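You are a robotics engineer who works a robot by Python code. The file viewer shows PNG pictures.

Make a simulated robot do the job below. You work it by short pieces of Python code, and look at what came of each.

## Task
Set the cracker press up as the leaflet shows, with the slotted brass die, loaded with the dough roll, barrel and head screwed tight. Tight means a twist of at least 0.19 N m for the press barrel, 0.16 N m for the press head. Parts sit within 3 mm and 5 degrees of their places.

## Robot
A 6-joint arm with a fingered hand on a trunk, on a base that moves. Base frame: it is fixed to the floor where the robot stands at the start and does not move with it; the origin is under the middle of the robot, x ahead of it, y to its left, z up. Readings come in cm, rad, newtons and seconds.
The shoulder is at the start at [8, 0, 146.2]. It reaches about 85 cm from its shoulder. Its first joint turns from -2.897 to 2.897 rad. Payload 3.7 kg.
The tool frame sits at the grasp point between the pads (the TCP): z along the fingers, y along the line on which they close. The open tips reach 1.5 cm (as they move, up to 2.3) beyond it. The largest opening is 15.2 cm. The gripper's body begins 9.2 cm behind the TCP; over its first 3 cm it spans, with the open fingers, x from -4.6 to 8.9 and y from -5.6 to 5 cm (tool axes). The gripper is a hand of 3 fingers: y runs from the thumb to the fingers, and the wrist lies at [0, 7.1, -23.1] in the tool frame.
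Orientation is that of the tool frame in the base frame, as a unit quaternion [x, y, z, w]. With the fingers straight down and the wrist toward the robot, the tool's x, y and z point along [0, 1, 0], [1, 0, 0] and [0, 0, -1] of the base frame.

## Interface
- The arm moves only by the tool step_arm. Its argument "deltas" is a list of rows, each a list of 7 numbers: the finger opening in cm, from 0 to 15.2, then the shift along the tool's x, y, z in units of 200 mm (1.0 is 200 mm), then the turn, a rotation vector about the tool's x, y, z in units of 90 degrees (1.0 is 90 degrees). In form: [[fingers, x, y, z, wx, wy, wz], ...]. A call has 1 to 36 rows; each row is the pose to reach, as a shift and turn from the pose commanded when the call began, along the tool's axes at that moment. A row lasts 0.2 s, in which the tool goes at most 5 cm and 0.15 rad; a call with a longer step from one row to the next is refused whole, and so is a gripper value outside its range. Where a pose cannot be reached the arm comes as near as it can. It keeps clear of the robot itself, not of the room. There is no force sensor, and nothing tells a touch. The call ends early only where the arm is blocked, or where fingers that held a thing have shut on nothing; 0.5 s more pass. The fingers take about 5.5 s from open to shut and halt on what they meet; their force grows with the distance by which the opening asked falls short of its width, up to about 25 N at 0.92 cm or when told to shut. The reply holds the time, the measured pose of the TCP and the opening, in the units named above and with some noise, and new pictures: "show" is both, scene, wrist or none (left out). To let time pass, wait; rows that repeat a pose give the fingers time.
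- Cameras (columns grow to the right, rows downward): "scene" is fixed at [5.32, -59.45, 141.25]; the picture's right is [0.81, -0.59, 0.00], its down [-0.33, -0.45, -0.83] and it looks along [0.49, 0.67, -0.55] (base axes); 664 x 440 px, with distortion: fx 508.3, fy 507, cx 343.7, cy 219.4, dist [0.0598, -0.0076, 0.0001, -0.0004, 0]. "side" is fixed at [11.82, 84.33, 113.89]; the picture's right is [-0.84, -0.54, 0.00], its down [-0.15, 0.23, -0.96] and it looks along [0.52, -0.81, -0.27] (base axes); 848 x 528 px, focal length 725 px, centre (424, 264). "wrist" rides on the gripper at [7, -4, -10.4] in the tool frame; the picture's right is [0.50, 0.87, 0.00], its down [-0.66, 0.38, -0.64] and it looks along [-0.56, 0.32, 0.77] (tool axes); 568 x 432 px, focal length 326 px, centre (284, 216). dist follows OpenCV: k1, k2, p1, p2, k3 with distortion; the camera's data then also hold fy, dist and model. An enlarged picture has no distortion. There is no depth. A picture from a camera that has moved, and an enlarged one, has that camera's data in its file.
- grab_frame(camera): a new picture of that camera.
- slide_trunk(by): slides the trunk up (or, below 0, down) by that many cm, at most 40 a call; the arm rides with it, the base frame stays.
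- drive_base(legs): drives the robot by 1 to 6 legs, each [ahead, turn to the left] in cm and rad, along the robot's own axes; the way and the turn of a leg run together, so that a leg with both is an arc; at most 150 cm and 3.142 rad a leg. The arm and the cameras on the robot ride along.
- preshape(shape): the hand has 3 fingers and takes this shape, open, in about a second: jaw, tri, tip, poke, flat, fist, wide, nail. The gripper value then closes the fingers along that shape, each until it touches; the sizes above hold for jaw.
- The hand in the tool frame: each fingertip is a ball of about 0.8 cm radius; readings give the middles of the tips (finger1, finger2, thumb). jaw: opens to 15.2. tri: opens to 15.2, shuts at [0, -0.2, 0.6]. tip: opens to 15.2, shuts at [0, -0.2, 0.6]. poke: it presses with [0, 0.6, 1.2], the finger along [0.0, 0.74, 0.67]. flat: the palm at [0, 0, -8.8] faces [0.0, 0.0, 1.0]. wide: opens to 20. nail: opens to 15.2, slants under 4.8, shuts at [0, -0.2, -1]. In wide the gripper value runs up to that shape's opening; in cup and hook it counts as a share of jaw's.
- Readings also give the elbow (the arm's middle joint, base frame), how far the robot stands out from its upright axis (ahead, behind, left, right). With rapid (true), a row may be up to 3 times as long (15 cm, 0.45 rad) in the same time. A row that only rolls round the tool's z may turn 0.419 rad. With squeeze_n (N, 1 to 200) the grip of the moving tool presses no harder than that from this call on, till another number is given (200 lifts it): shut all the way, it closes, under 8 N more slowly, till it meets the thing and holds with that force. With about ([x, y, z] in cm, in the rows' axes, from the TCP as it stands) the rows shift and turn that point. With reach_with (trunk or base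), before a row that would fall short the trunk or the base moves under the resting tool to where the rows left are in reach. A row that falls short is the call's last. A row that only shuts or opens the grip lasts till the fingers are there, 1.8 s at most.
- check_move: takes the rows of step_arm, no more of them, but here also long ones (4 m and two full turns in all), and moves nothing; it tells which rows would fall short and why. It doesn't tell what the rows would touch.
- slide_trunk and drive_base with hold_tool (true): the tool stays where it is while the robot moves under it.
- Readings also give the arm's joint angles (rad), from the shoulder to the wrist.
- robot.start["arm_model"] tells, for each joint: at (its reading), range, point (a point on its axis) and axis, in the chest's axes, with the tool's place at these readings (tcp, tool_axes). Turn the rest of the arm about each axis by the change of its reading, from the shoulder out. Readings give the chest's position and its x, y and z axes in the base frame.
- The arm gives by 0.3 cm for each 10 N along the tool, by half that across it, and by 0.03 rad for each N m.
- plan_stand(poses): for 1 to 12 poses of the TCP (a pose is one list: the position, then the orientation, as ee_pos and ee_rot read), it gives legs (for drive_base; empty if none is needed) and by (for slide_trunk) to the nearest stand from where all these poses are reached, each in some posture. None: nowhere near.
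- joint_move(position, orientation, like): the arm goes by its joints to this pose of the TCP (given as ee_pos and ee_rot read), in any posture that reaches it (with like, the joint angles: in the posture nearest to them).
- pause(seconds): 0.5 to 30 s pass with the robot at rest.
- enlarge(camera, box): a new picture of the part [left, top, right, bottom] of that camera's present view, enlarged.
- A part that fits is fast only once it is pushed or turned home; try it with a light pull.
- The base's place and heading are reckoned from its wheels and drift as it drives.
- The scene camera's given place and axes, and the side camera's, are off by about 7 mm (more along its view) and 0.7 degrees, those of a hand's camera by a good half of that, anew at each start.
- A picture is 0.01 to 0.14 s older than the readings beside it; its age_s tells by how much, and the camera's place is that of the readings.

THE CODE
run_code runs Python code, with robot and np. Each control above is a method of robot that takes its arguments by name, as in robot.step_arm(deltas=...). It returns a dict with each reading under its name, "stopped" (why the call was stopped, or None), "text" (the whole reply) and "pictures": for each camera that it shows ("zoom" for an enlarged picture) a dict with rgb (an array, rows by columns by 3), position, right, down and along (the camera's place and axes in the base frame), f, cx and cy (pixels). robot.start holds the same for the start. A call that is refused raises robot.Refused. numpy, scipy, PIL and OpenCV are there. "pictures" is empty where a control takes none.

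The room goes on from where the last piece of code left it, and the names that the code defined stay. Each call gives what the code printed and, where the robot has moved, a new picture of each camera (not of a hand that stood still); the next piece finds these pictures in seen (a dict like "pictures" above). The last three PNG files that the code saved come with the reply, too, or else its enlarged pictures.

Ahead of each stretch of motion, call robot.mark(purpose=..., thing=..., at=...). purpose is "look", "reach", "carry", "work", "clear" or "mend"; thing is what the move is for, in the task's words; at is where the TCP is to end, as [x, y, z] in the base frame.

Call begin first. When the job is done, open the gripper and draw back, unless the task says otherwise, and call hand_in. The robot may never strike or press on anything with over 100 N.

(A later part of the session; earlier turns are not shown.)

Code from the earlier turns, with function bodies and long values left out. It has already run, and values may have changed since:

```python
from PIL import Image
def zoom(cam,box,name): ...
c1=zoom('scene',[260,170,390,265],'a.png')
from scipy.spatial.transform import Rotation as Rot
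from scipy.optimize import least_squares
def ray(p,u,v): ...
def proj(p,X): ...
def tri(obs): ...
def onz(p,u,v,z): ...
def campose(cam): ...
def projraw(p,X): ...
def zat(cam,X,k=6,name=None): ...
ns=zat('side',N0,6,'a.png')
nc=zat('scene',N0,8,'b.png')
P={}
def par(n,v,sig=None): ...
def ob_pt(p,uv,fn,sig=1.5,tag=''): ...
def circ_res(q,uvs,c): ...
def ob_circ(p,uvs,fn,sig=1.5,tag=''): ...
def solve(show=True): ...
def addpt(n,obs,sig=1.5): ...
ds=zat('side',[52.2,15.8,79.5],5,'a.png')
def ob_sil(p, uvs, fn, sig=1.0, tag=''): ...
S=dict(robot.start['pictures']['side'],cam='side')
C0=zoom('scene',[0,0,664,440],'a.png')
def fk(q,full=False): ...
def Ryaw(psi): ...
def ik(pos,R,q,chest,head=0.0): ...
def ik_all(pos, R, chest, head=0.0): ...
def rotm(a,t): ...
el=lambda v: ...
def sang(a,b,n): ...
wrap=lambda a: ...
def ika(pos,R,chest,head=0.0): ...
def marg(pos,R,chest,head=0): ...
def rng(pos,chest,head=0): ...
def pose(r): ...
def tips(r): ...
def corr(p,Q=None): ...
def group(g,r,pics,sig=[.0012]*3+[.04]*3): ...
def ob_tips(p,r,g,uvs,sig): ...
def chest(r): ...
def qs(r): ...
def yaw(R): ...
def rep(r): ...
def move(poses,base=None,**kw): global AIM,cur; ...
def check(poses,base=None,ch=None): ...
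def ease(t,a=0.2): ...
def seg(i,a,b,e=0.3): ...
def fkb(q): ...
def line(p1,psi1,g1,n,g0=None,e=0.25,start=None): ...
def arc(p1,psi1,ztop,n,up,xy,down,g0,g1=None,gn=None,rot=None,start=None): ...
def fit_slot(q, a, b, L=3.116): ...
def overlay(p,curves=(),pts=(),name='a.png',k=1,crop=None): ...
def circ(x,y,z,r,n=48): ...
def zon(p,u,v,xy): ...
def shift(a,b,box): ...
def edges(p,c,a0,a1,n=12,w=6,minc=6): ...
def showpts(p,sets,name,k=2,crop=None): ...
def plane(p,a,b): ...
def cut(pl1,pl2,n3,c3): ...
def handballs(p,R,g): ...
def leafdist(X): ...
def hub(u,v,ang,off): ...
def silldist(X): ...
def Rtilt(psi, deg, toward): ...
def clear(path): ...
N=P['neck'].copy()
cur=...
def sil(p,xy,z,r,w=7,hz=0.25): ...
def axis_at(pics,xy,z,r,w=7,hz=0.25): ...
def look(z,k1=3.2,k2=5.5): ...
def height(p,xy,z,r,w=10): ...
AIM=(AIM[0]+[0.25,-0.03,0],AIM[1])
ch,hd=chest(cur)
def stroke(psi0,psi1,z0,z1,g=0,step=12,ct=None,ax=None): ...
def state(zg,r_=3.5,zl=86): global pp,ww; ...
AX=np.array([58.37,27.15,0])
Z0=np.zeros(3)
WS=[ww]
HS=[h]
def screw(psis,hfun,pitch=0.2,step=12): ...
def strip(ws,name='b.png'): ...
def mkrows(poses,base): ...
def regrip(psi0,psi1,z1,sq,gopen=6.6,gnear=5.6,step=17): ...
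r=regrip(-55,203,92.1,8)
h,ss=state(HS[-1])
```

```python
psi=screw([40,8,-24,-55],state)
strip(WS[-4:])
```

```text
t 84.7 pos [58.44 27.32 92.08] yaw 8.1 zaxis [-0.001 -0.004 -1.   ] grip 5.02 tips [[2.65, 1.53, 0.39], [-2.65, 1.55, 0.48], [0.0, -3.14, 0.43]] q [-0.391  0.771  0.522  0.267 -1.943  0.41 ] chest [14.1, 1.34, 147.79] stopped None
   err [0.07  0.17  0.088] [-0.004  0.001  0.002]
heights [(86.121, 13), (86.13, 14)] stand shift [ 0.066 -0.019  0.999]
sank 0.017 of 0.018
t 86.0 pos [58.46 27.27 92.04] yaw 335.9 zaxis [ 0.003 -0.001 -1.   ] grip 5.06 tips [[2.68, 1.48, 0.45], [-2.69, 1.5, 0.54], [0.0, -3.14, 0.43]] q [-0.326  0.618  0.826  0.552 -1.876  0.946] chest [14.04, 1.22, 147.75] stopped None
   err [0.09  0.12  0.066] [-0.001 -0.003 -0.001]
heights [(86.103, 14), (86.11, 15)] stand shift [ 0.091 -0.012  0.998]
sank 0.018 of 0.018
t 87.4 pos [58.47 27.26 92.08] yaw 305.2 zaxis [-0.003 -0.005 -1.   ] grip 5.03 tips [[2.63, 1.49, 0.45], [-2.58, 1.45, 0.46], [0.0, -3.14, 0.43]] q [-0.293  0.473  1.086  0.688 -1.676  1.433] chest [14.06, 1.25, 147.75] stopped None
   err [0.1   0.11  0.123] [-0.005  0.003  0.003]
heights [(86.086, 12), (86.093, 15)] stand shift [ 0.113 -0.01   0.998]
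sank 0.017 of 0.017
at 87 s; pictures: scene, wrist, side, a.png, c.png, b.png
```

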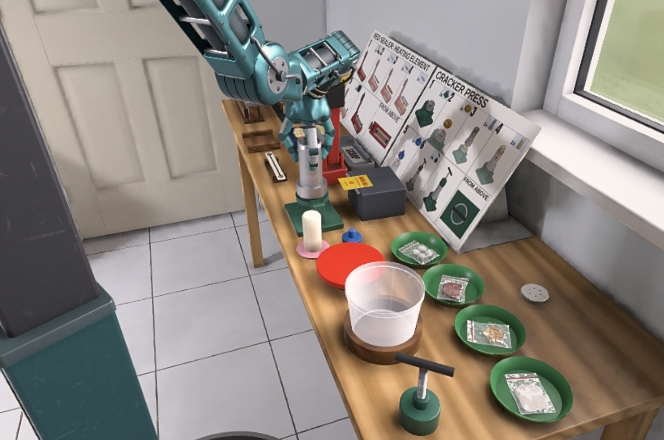

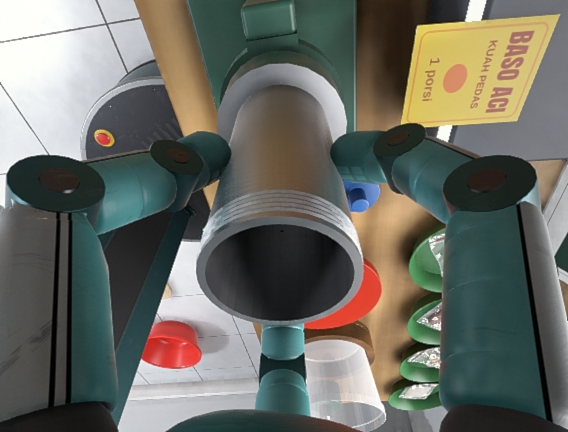

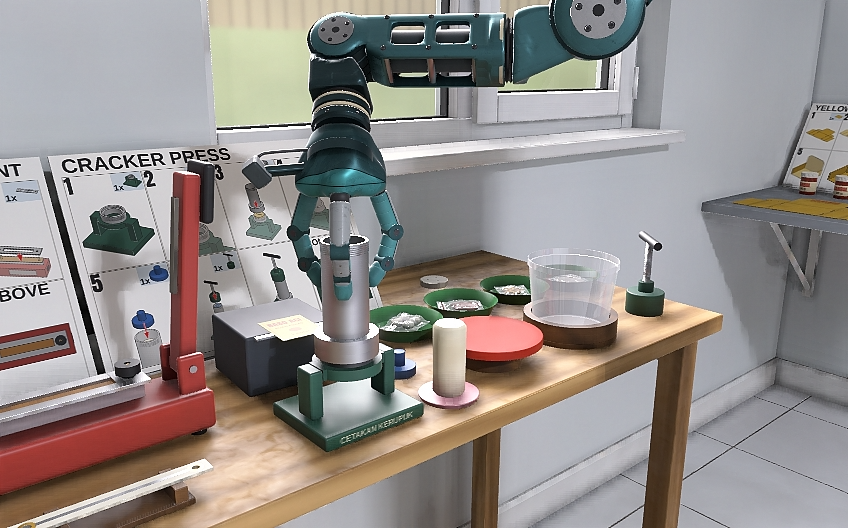

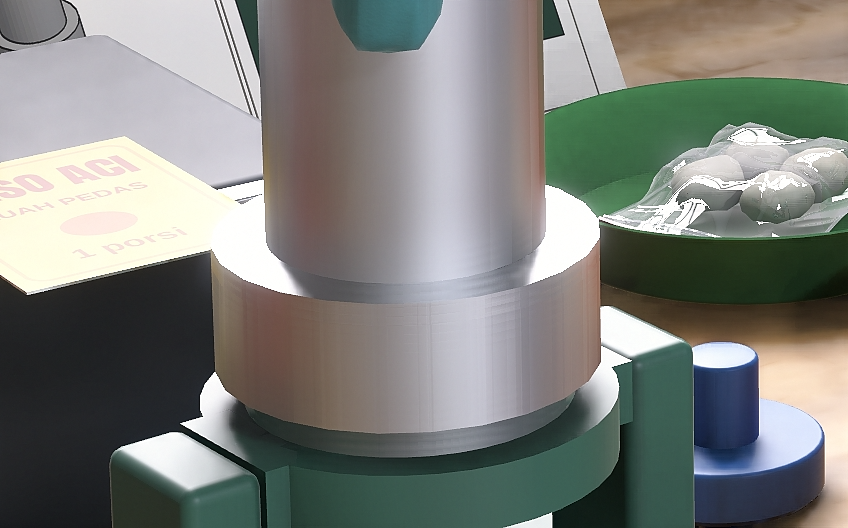

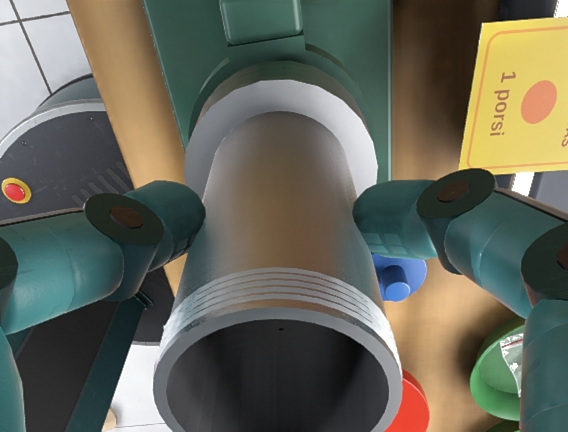

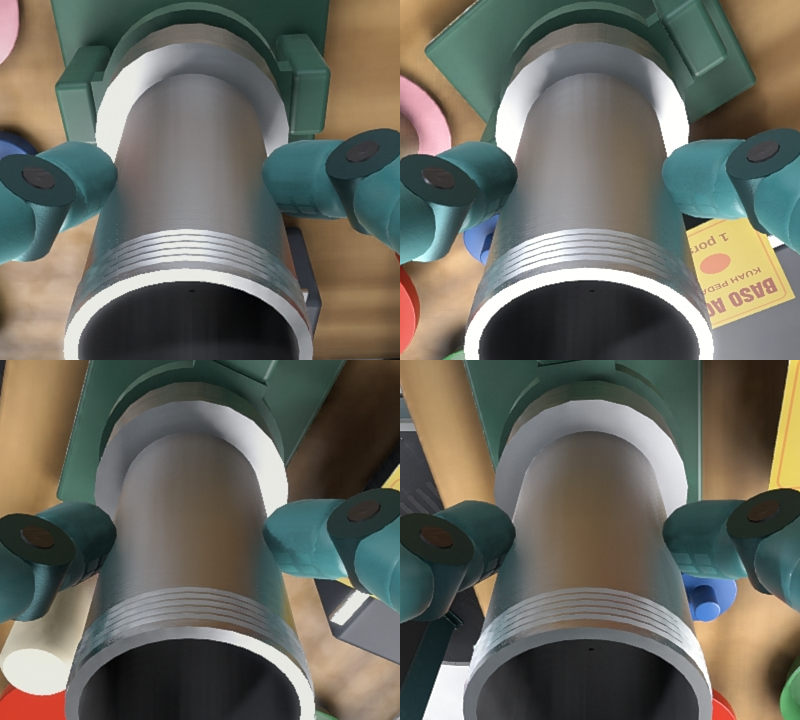

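```python
def phase(z,r_,box=[205,45,365,165],nf=24,span=65,w=7,name=None):
    p=robot.enlarge(camera='wrist',box=box)['pictures']['zoom'];p['cam']='wrist';q=corr(p)
    az=np.degrees(np.arctan2(*(q['position'][:2]-N[:2])[::-1]))
    c=[N[0],N[1],z,r_]
    e=edges(p,c,az-span,az+span,40,w+5,2)
    s=least_squares(lambda x:circ_res(q,e,[x[0],x[1],z,x[2]]),[N[0],N[1],r_],loss='cauchy',f_scale=1.5);c=[s.x[0],s.x[1],z,s.x[2]]
    e=edges(p,c,az-span,az+span,160,4,2)
    X=np.array([onz(q,*u,z) for u in e]);d=X[:,:2]-c[:2];rr=np.hypot(*d.T)
    th=wrap(np.arctan2(d[:,1],d[:,0])-np.arctan2(q['right'][1],q['right'][0])-np.pi/2)
    out={}
    for k in np.atleast_1d(nf):
        A=np.c_[np.ones(len(th)),np.cos(th),np.sin(th),np.cos(2*th),np.sin(2*th),np.cos(k*th),np.sin(k*th)]
        co=np.linalg.lstsq(A,rr,rcond=None)[0];out[int(k)]=(round(float(np.degrees(np.arctan2(co[-1],co[-2]))/k),2),round(float(np.hypot(co[-1],co[-2])),4))
    if name: showpts(p,[e[::3]],name,1)
    return out,p
print(phase(86.09,3.49,nf=[16,20,24,28,32])[0])
def state2(zg):
    o=state(zg);ph,_=phase(o[0],3.49);print('facet phase in hand',ph);return o
r=regrip(-55,203,92.1,8)
h,ss=state2(HS[-1]);WS.append(ww);HS.append(h)
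if not r['stopped']:
    psi=screw([203,160,125,105],state2)
strip(WS[-4:])
```

```text
{16: (-10.68, 0.0015), 20: (3.1, 0.0031), 24: (-5.16, 0.0124), 28: (2.38, 0.0027), 32: (0.06, 0.0001)}
t 94.0 pos [58.43 27.25 92.03] yaw 203.1 zaxis [-0.003 -0.001 -1.   ] grip 4.69 tips [[2.64, 1.46, 0.56], [-2.71, 1.47, 0.61], [0.1, -3.08, 0.58]] q [-0.489  0.218  1.484 -0.176 -1.026 -2.871] chest [14.02, 1.22, 147.75] stopped None
   err [ 0.06  0.1  -0.07] [-0.001  0.003  0.002]
heights [(86.086, 13), (86.093, 15)] stand shift [ 0.119 -0.009  0.998]
facet phase in hand {24: (6.48, 0.0114)}
t 95.3 pos [58.29 27.3  91.95] yaw 160.2 zaxis [ 0.003  0.002 -1.   ] grip 4.7 tips [[2.64, 1.46, 0.56], [-2.74, 1.54, 0.62], [0.1, -3.08, 0.58]] q [-0.593  0.311  1.346 -0.625 -1.333 -2.005] chest [14.11, 1.25, 147.76] stopped None
   err [-0.08   0.15  -0.126] [ 0.002 -0.003  0.004]
heights [(86.063, 13), (86.07, 14)] stand shift [ 0.123 -0.012  0.998]
facet phase in hand {24: (-7.12, 0.0113)}
sank 0.023 of 0.024
t 96.6 pos [58.28 27.3  91.93] yaw 125.2 zaxis [ 0.002  0.001 -1.   ] grip 4.66 tips [[2.64, 1.46, 0.56], [-2.74, 1.54, 0.62], [-0.01, -3.01, 0.53]] q [-0.609  0.457  1.11  -0.693 -1.658 -1.459] chest [14.09, 1.25, 147.76] stopped None
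   err [-0.09   0.15  -0.127] [ 0.001 -0.002  0.003]
heights [(86.045, 14), (86.051, 14)] stand shift [ 0.126 -0.015  0.997]
facet phase in hand {24: (-5.87, 0.0089)}
sank 0.018 of 0.019
t 97.5 pos [58.32 27.31 91.98] yaw 105.3 zaxis [ 0.003 -0.006 -1.   ] grip 4.59 tips [[2.64, 1.46, 0.56], [-2.6, 1.52, 0.59], [0.02, -3.01, 0.47]] q [-0.595  0.553  0.944 -0.634 -1.81  -1.148] chest [14.13, 1.26, 147.76] stopped None
   err [-0.05   0.16  -0.066] [-0.006 -0.003  0.005]
heights [(86.04, 13), (86.045, 14)] stand shift [ 0.125 -0.014  0.997]
facet phase in hand {24: (3.25, 0.0132)}
sank 0.005 of 0.011
halt at 105
at 97 s; pictures: scene, wrist, side, a.png, c.png, b.png
```

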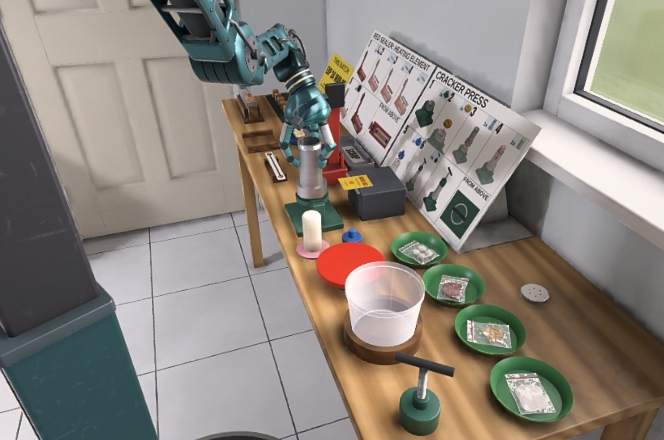

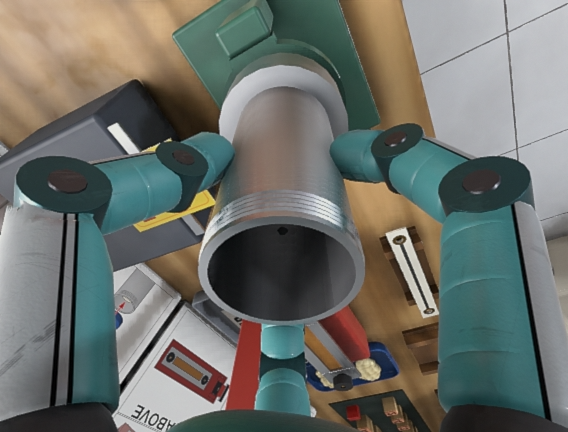

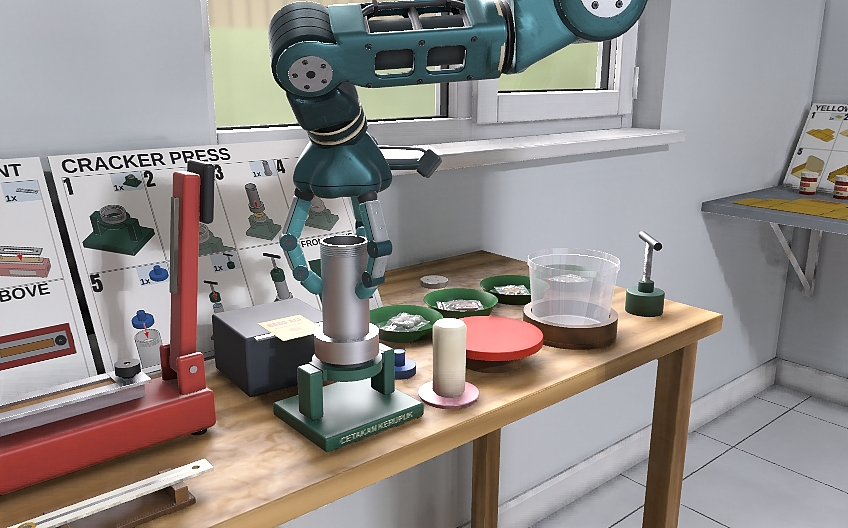

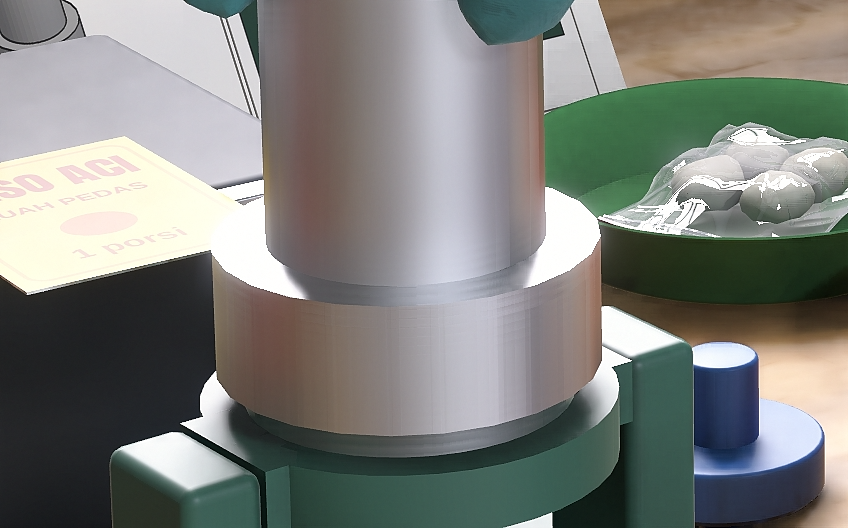

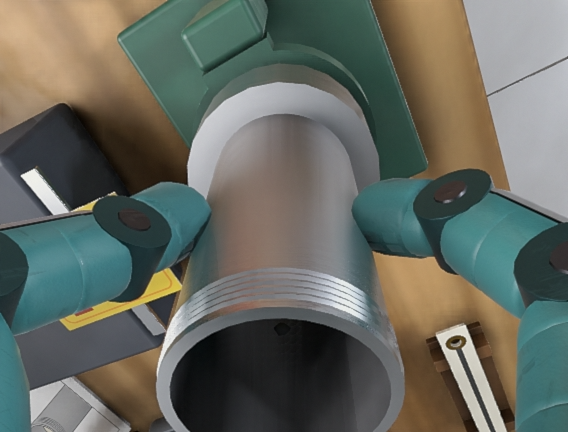

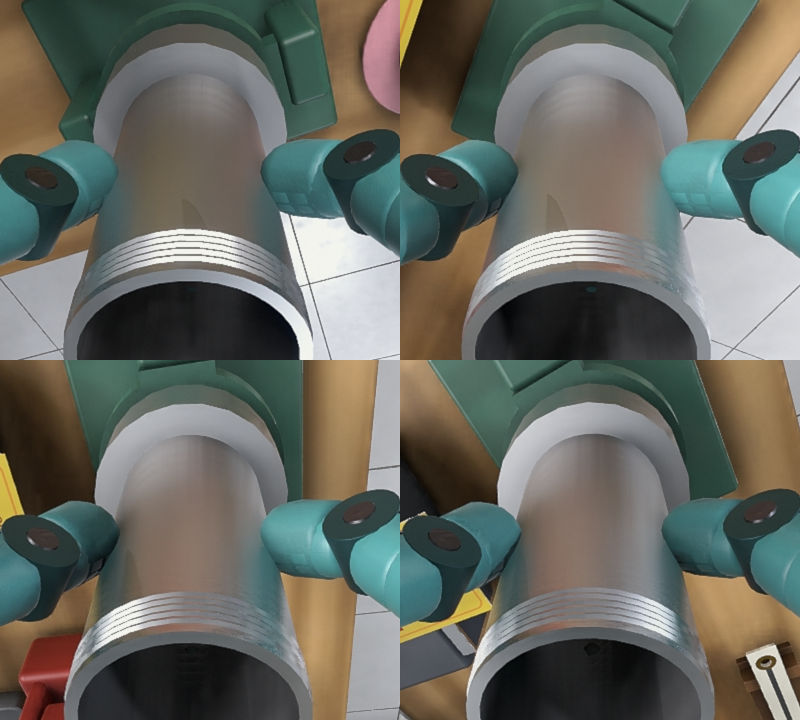

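```python
psi=screw([105,93],state2,step=6)
strip(WS[-4:]);print(cur['text'])
```

```text
t 98.6 pos [58.3  27.31 91.96] yaw 93.7 zaxis [ 0.006 -0.004 -1.   ] grip 4.63 tips [[2.64, 1.46, 0.56], [-2.7, 1.53, 0.55], [0.02, -3.01, 0.47]] q [-0.579  0.611  0.838 -0.564 -1.874 -0.956] chest [14.1, 1.21, 147.76] stopped None
   err [-0.07   0.16  -0.079] [-0.004 -0.006  0.012]
heights [(86.036, 12), (86.041, 15)] stand shift [ 0.125 -0.011  0.998]
facet phase in hand {24: (6.97, 0.0114)}
sank 0.004 of 0.007
time: 98.6
ee_pos: [58.3, 27.31, 91.96]
ee_rot: [-0.032, 0.999, -0.002, 0.003]
grip_width: 4.63
shape: jaw
fingertips: [[2.64, 1.46, 0.56], [-2.7, 1.53, 0.55], [0.02, -3.01, 0.47]]
joint angles: [-0.579, 0.611, 0.0, 0.838, -0.564, -1.874, -0.956]
elbow: [38.78, 17.39, 121.78]
joints allow a turn about the tool's z of: [4.014, -1.92]
trunk travel left (down, up): [-83.8, 0.2]
robot x, y, heading: [14.19, 1.53, 0.145]
stands out: [54.5, 26.8, 32.4, 30.4]
chest position: [14.1, 1.21, 147.76]
chest axes: [[0.9892, 0.1465, -0.0003], [-0.1465, 0.9892, -0.0005], [0.0002, 0.0005, 1.0]]
at 99 s; pictures: scene, wrist, side, a.png, c.png, b.png
```

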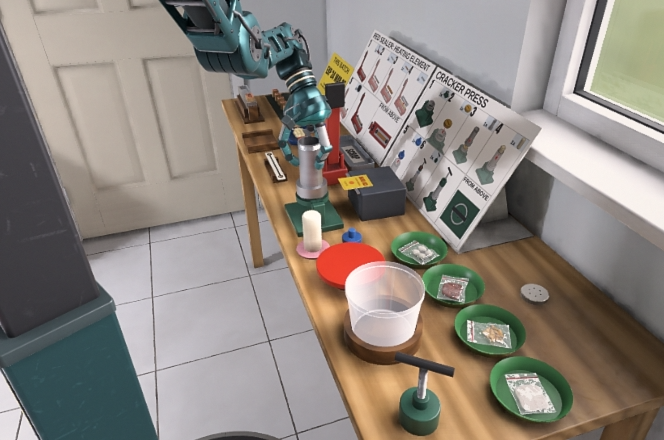

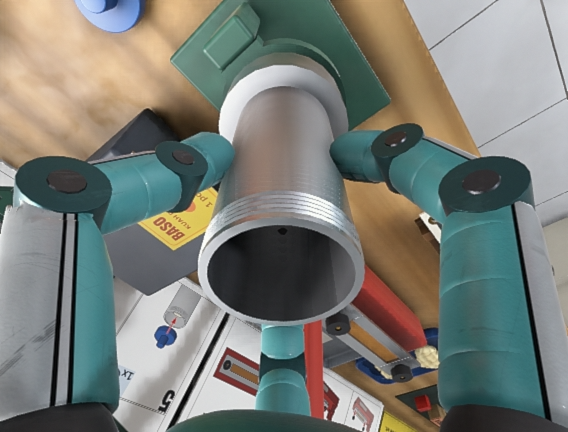

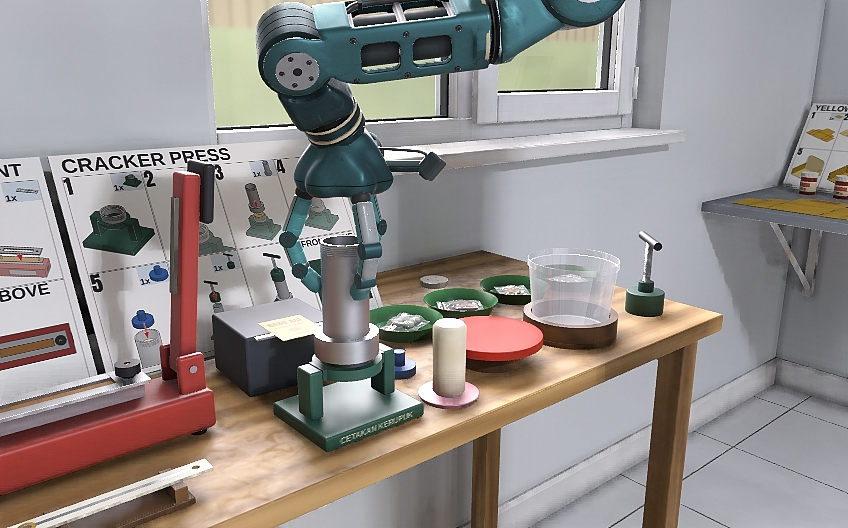

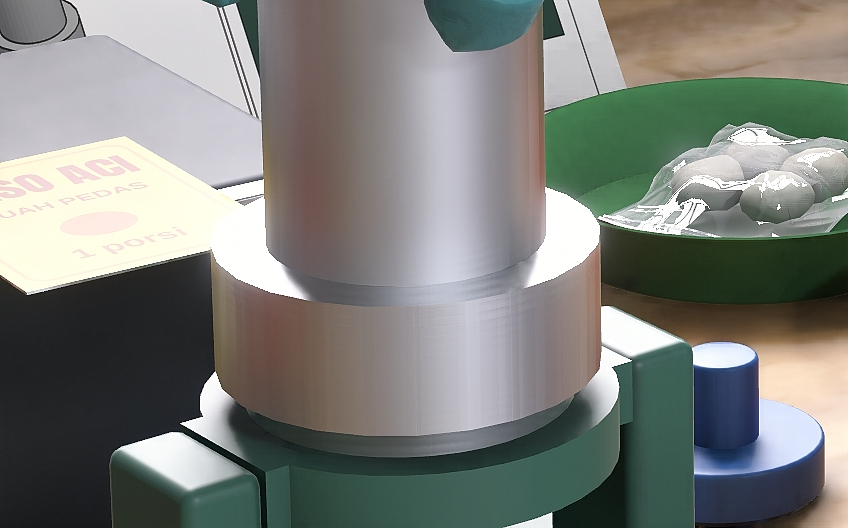

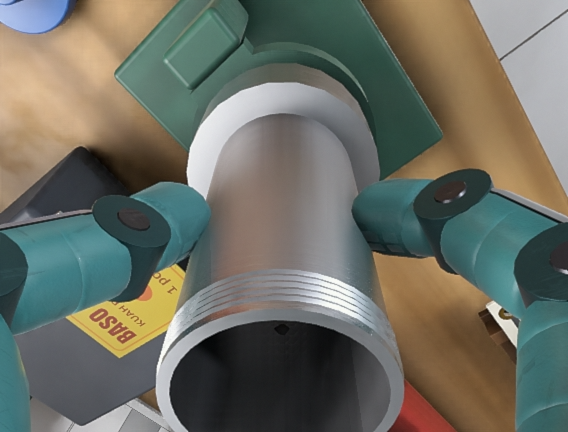

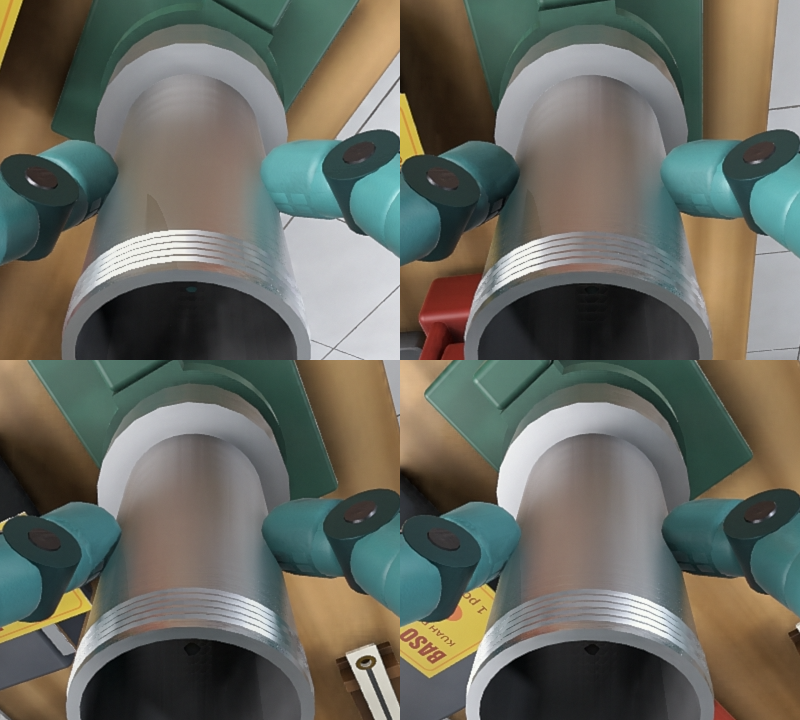

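```python
psi=screw([93,82],state2,step=6)
strip(WS[-4:])
```

```text
t 99.9 pos [58.28 27.29 91.96] yaw 82.1 zaxis [-0.    -0.002 -1.   ] grip 4.68 tips [[2.73, 1.66, 0.62], [-2.71, 1.65, 0.52], [-0.03, -3.01, 0.62]] q [-0.559  0.668  0.728 -0.473 -1.916 -0.773] chest [14.02, 1.41, 147.71] stopped None
   err [-0.09   0.14  -0.073] [-0.002  0.     0.002]
heights [(86.035, 13), (86.043, 15)] stand shift [ 0.121 -0.013  0.998]
facet phase in hand {24: (4.17, 0.0134)}
sank 0.001 of 0.006
halt at 82
at 100 s; pictures: scene, wrist, side, a.png, c.png, b.png
```

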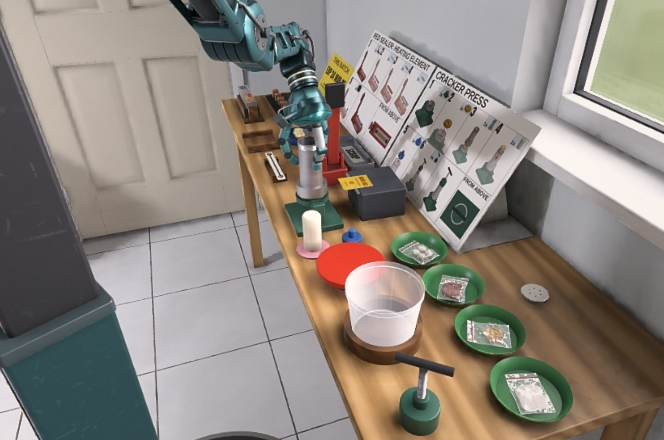

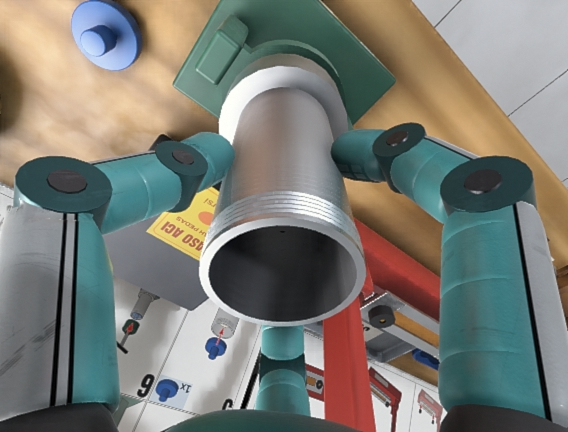

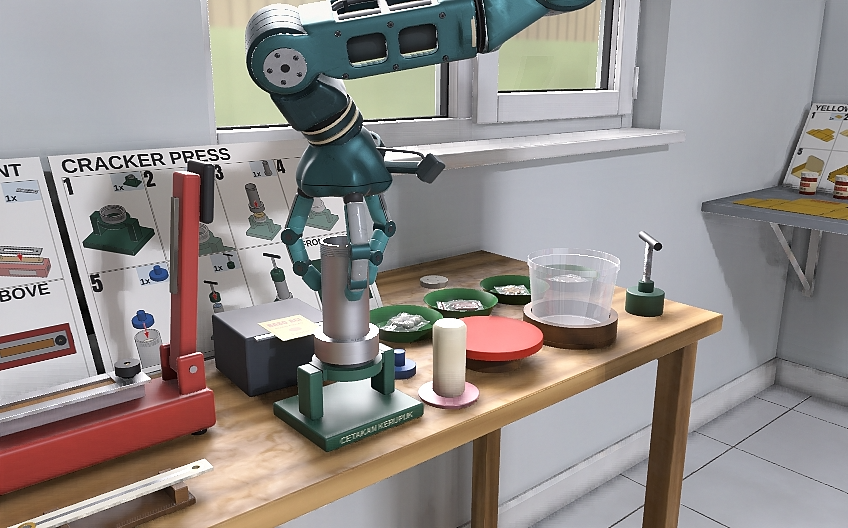

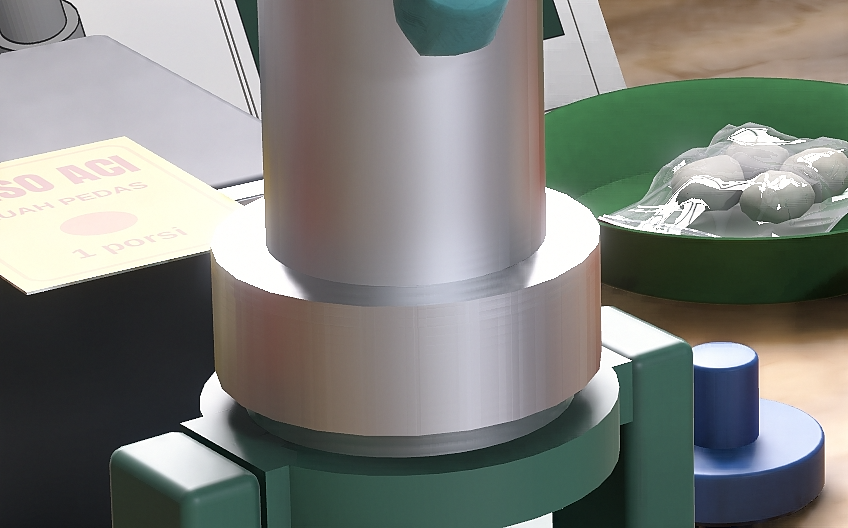

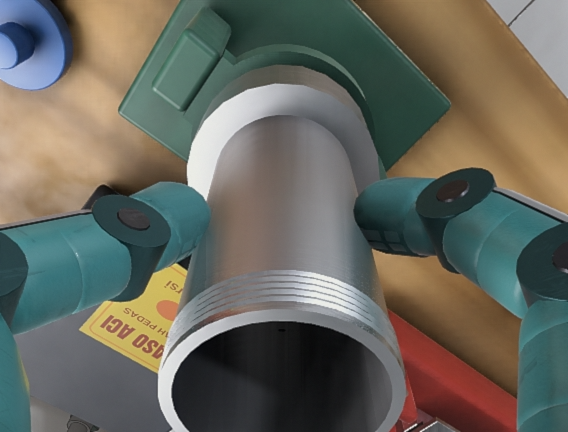

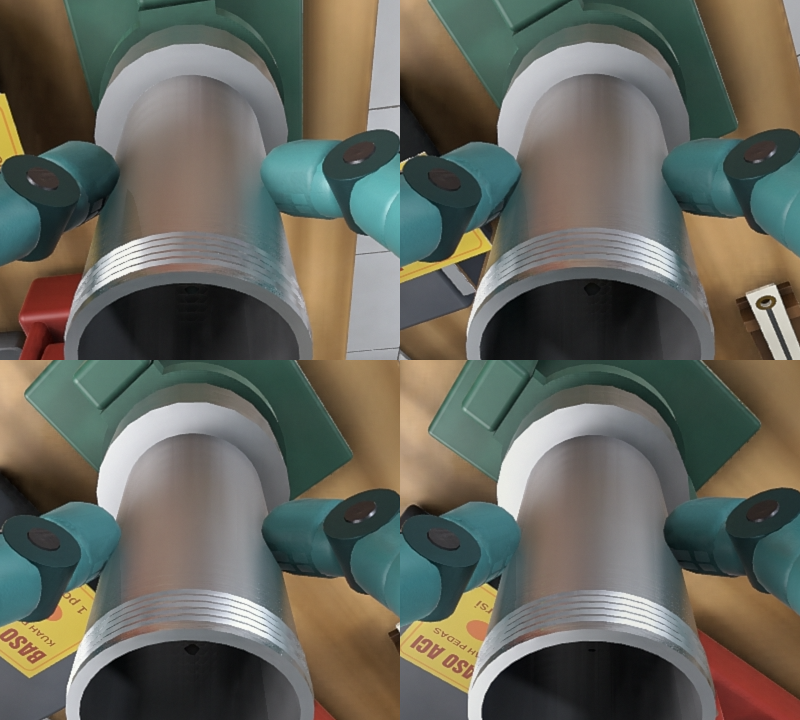

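```python
r=move([(AIM[0],AIM[1],0)]+stroke(82,72,AIM[0][2],AIM[0][2],ct=Z0,step=4),squeeze_n=14)
h,ss=state2(HS[-1]);WS.append(ww);HS.append(h)
strip(WS[-4:])
```

```text
t 101.2 pos [58.29 27.35 91.93] yaw 72.9 zaxis [-0.    -0.002 -1.   ] grip 4.62 tips [[2.55, 1.5, 0.64], [-2.7, 1.56, 0.51], [0.03, -2.99, 0.45]] q [-0.541  0.712  0.639 -0.389 -1.936 -0.613] chest [14.05, 1.23, 147.79] stopped None
   err [-0.08   0.2   -0.103] [-0.002  0.     0.015]
heights [(86.035, 12), (86.042, 15)] stand shift [ 0.125 -0.01   0.998]
facet phase in hand {24: (-0.91, 0.0116)}
at 101 s; pictures: scene, wrist, side, a.png, c.png, b.png
```

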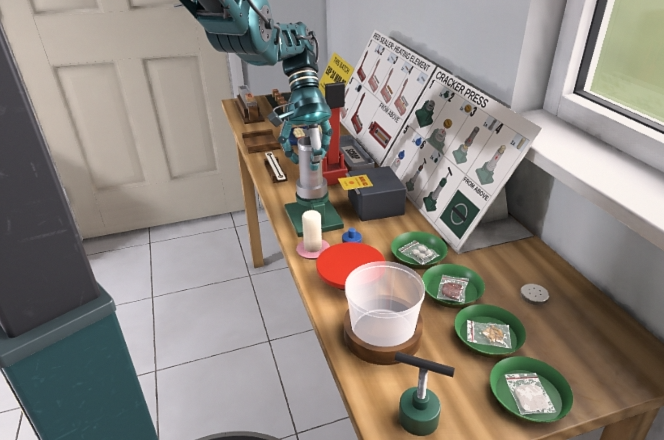

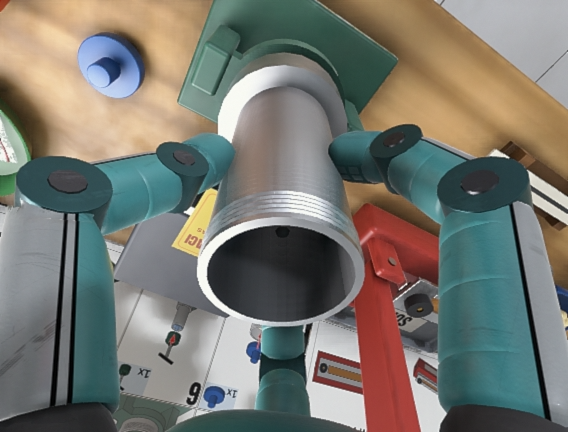

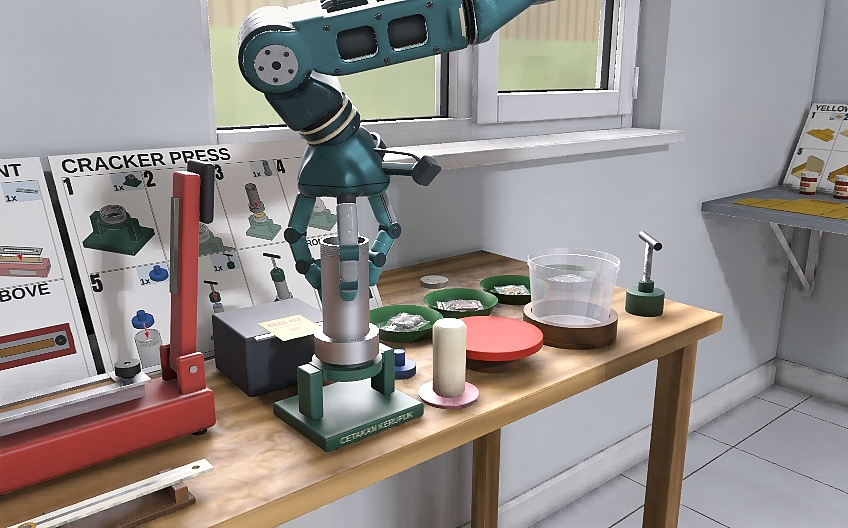

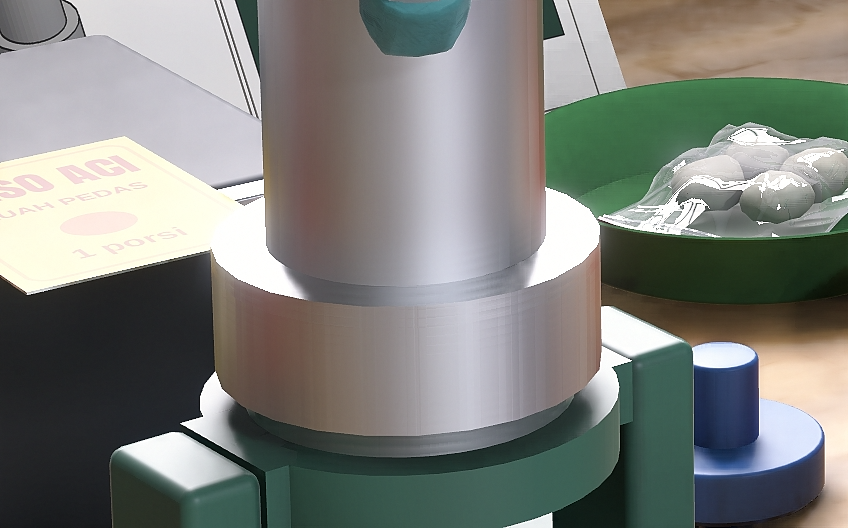

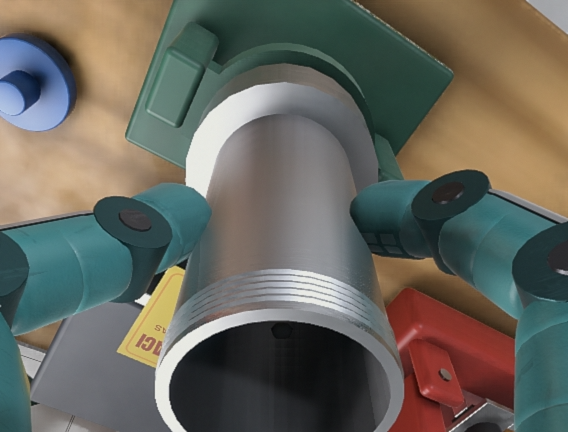

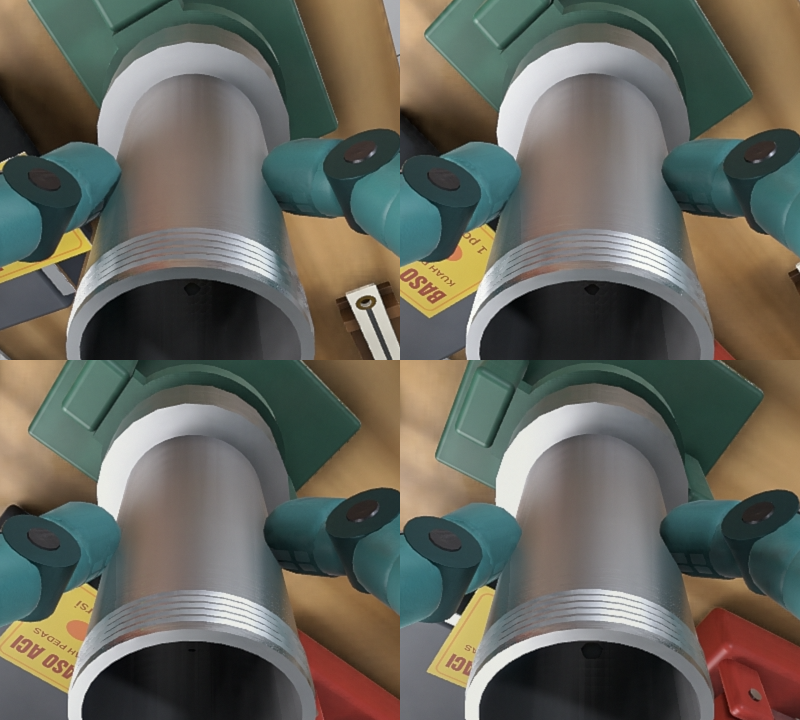

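```python
robot.mark(purpose='clear',thing='press barrel',at=[N[0],N[1],100])
r15=move([(AIM[0],AIM[1],5.6),(AIM[0],AIM[1],6.6)])
h,ss=state2(HS[-1])
w22=zat('wrist',P['piston'],3,'a.png');group('g15',r15,[w22]);print(proj(corr(w22),P['piston']))
cC=corr(C0);cS=corr(S)
def fitc(obs,x0):
    s=least_squares(lambda x:np.concatenate([circ_res(corr(p),np.array(u,float),x) for p,u in obs]),x0);return s.x,np.abs(s.fun).max()
print('red lid',fitc([(ds,[(600,35),(640,218),(500,205),(800,201),(800,76),(470,47)]),(c1,[(450,335),(293,425),(607,425),(350,360),(550,360)])],[57,5,80,8]))
print('post',tri([(corr(ns),692,240),(corr(nc),333,337)]),tri([(corr(ns),607,204),(corr(nc),436,350)]))
```

```text
t 102.9 pos [58.32 27.2  92.08] yaw 72.1 zaxis [ 0.001 -0.004 -1.   ] grip 6.62 tips [[3.5, 1.95, 0.59], [-3.61, 1.98, 0.61], [-0.08, -4.14, 0.71]] q [-0.539  0.712  0.641 -0.384 -1.943 -0.604] chest [13.97, 1.24, 147.76] stopped None
   err [-0.05   0.05   0.047] [-0.004 -0.001  0.001]
heights [(86.035, 12), (86.042, 15)] stand shift [ 0.126 -0.009  0.997]
facet phase in hand {24: (-0.31, 0.0119)}
[282.887 214.339]
red lid (array([52.49 ,  4.484, 79.871,  6.698]), np.float64(3.8384554329814353))
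post (array([55.329, 22.807, 83.39 ]), [0.23, 0.23]) (array([58.026, 21.51 , 82.877]), [0.03, 0.03])
at 103 s; pictures: scene, wrist, side, b.png, c.png, a.png
```

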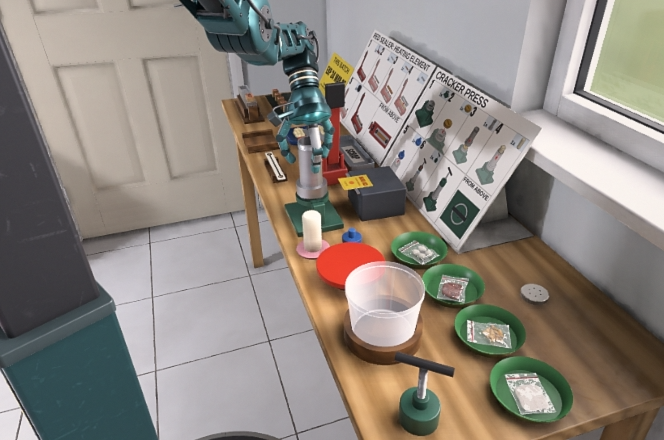

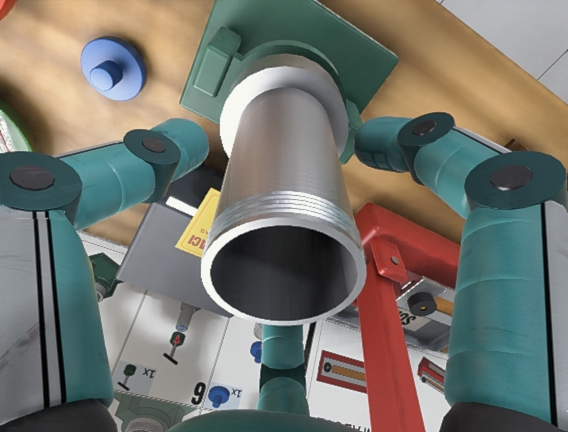

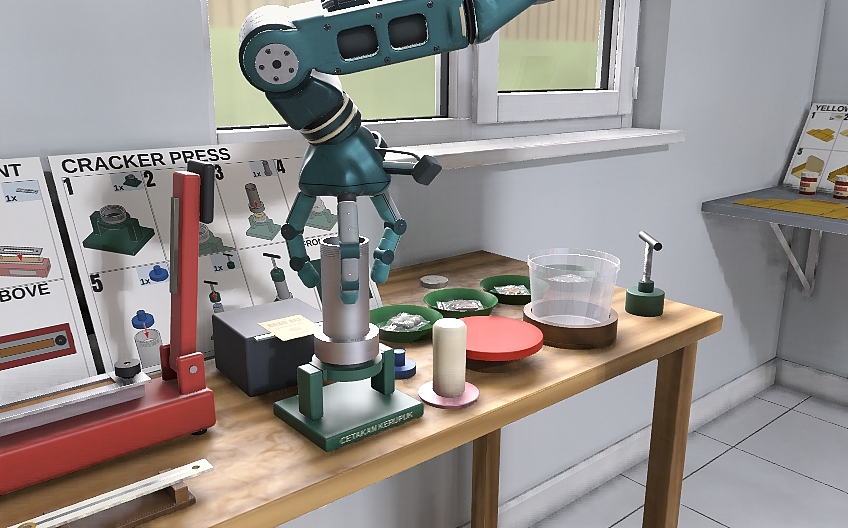

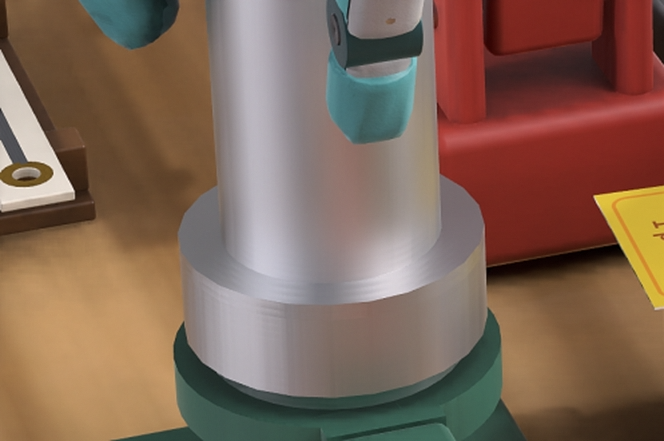

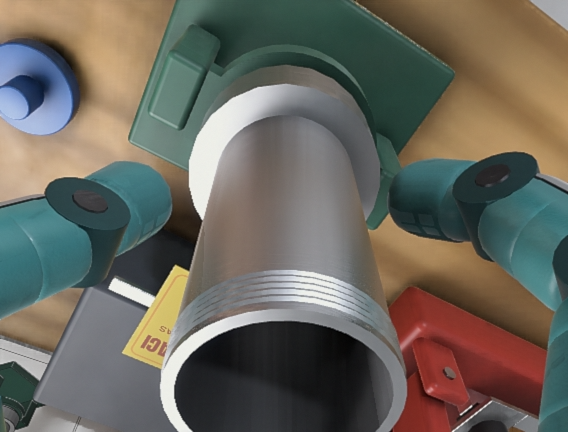

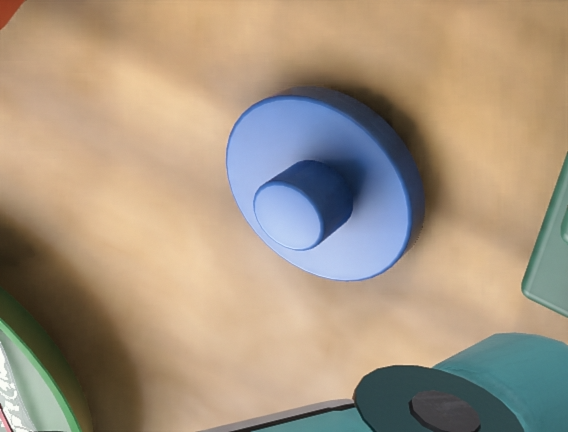

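```python
addpt('piston',[(w22,287.5,216)],1.5)
G=P['dough'].copy();print(G)
path=arc([G[0],G[1],87.6],150,99.6,22,(1,9),(8,16),(13,22),6.6,5.6,gn=(10,16),rot=(0,13))
def bardist(X,top=96.1):
    a=np.hypot(*(X[:2]-N[:2]));return min(np.hypot(max(a-2.55,0),max(X[2]-top,0)),np.hypot(max(a-3.9,0),max(X[2]-86.1,0)))
print([round(float(min(bardist(X)-b for X,b in handballs(p,R,g))),1) for p,R,g in path+[(np.array([G[0],G[1],84.6]),Ryaw(150),5.4)]])
check(path)
assert min(marg(p,R,ch,hd) for p,R,g in path)>0.02
robot.mark(purpose='reach',thing='dough roll',at=[G[0],G[1],84.6])
r16=move(path)
w23=zat('wrist',G,2.5,'c.png');group('g16',r16,[w23]);print(proj(corr(w23),G))
s23=zat('side',[52.2,15.8,82],4,'a.png');c15=zat('scene',[59.08,26.4,94.8],10,'b.png');s24=zat('side',[59.08,26.4,94.8],6)
```

```text
[51.534 16.787 85.206]
[0.5, 0.5, 0.5, 0.5, 0.5, 0.6, 1.3, 2.0, 2.1, 1.9, 1.9, 2.1, 3.2, 4.8, 5.4, 5.2, 5.0, 4.4, 4.3, 4.3, 4.3, 4.3, 3.7]
22 rows; max step 2.22 cm 0.131 rad margins [0.08 0.07 0.05 0.04 0.04 0.05 0.07 0.11 0.17 0.22 0.27 0.3  0.31 0.31
 0.35 0.4  0.46 0.52 0.57 0.63 0.66 0.67]
every row is in reach
fingertips at the last pose, as now bent (base frame): [[48.0, 14.7, 87.0], [51.5, 20.9, 87.0], [55.0, 14.7, 87.0]]
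t 107.6 pos [51.69 16.71 87.65] yaw 150.0 zaxis [ 0.001 -0.002 -1.   ] grip 5.61 tips [[3.21, 1.79, 0.65], [-3.07, 1.78, 0.69], [-0.04, -3.56, 0.61]] q [-0.504 -0.003  1.595 -0.658 -1.34  -1.894] chest [13.97, 1.24, 147.76] stopped None
   err [ 0.156 -0.077  0.05 ] [-0.002 -0.001  0.   ]
[281.368 207.946]
at 108 s; pictures: scene, wrist, side, c.png, a.png, b.png
```

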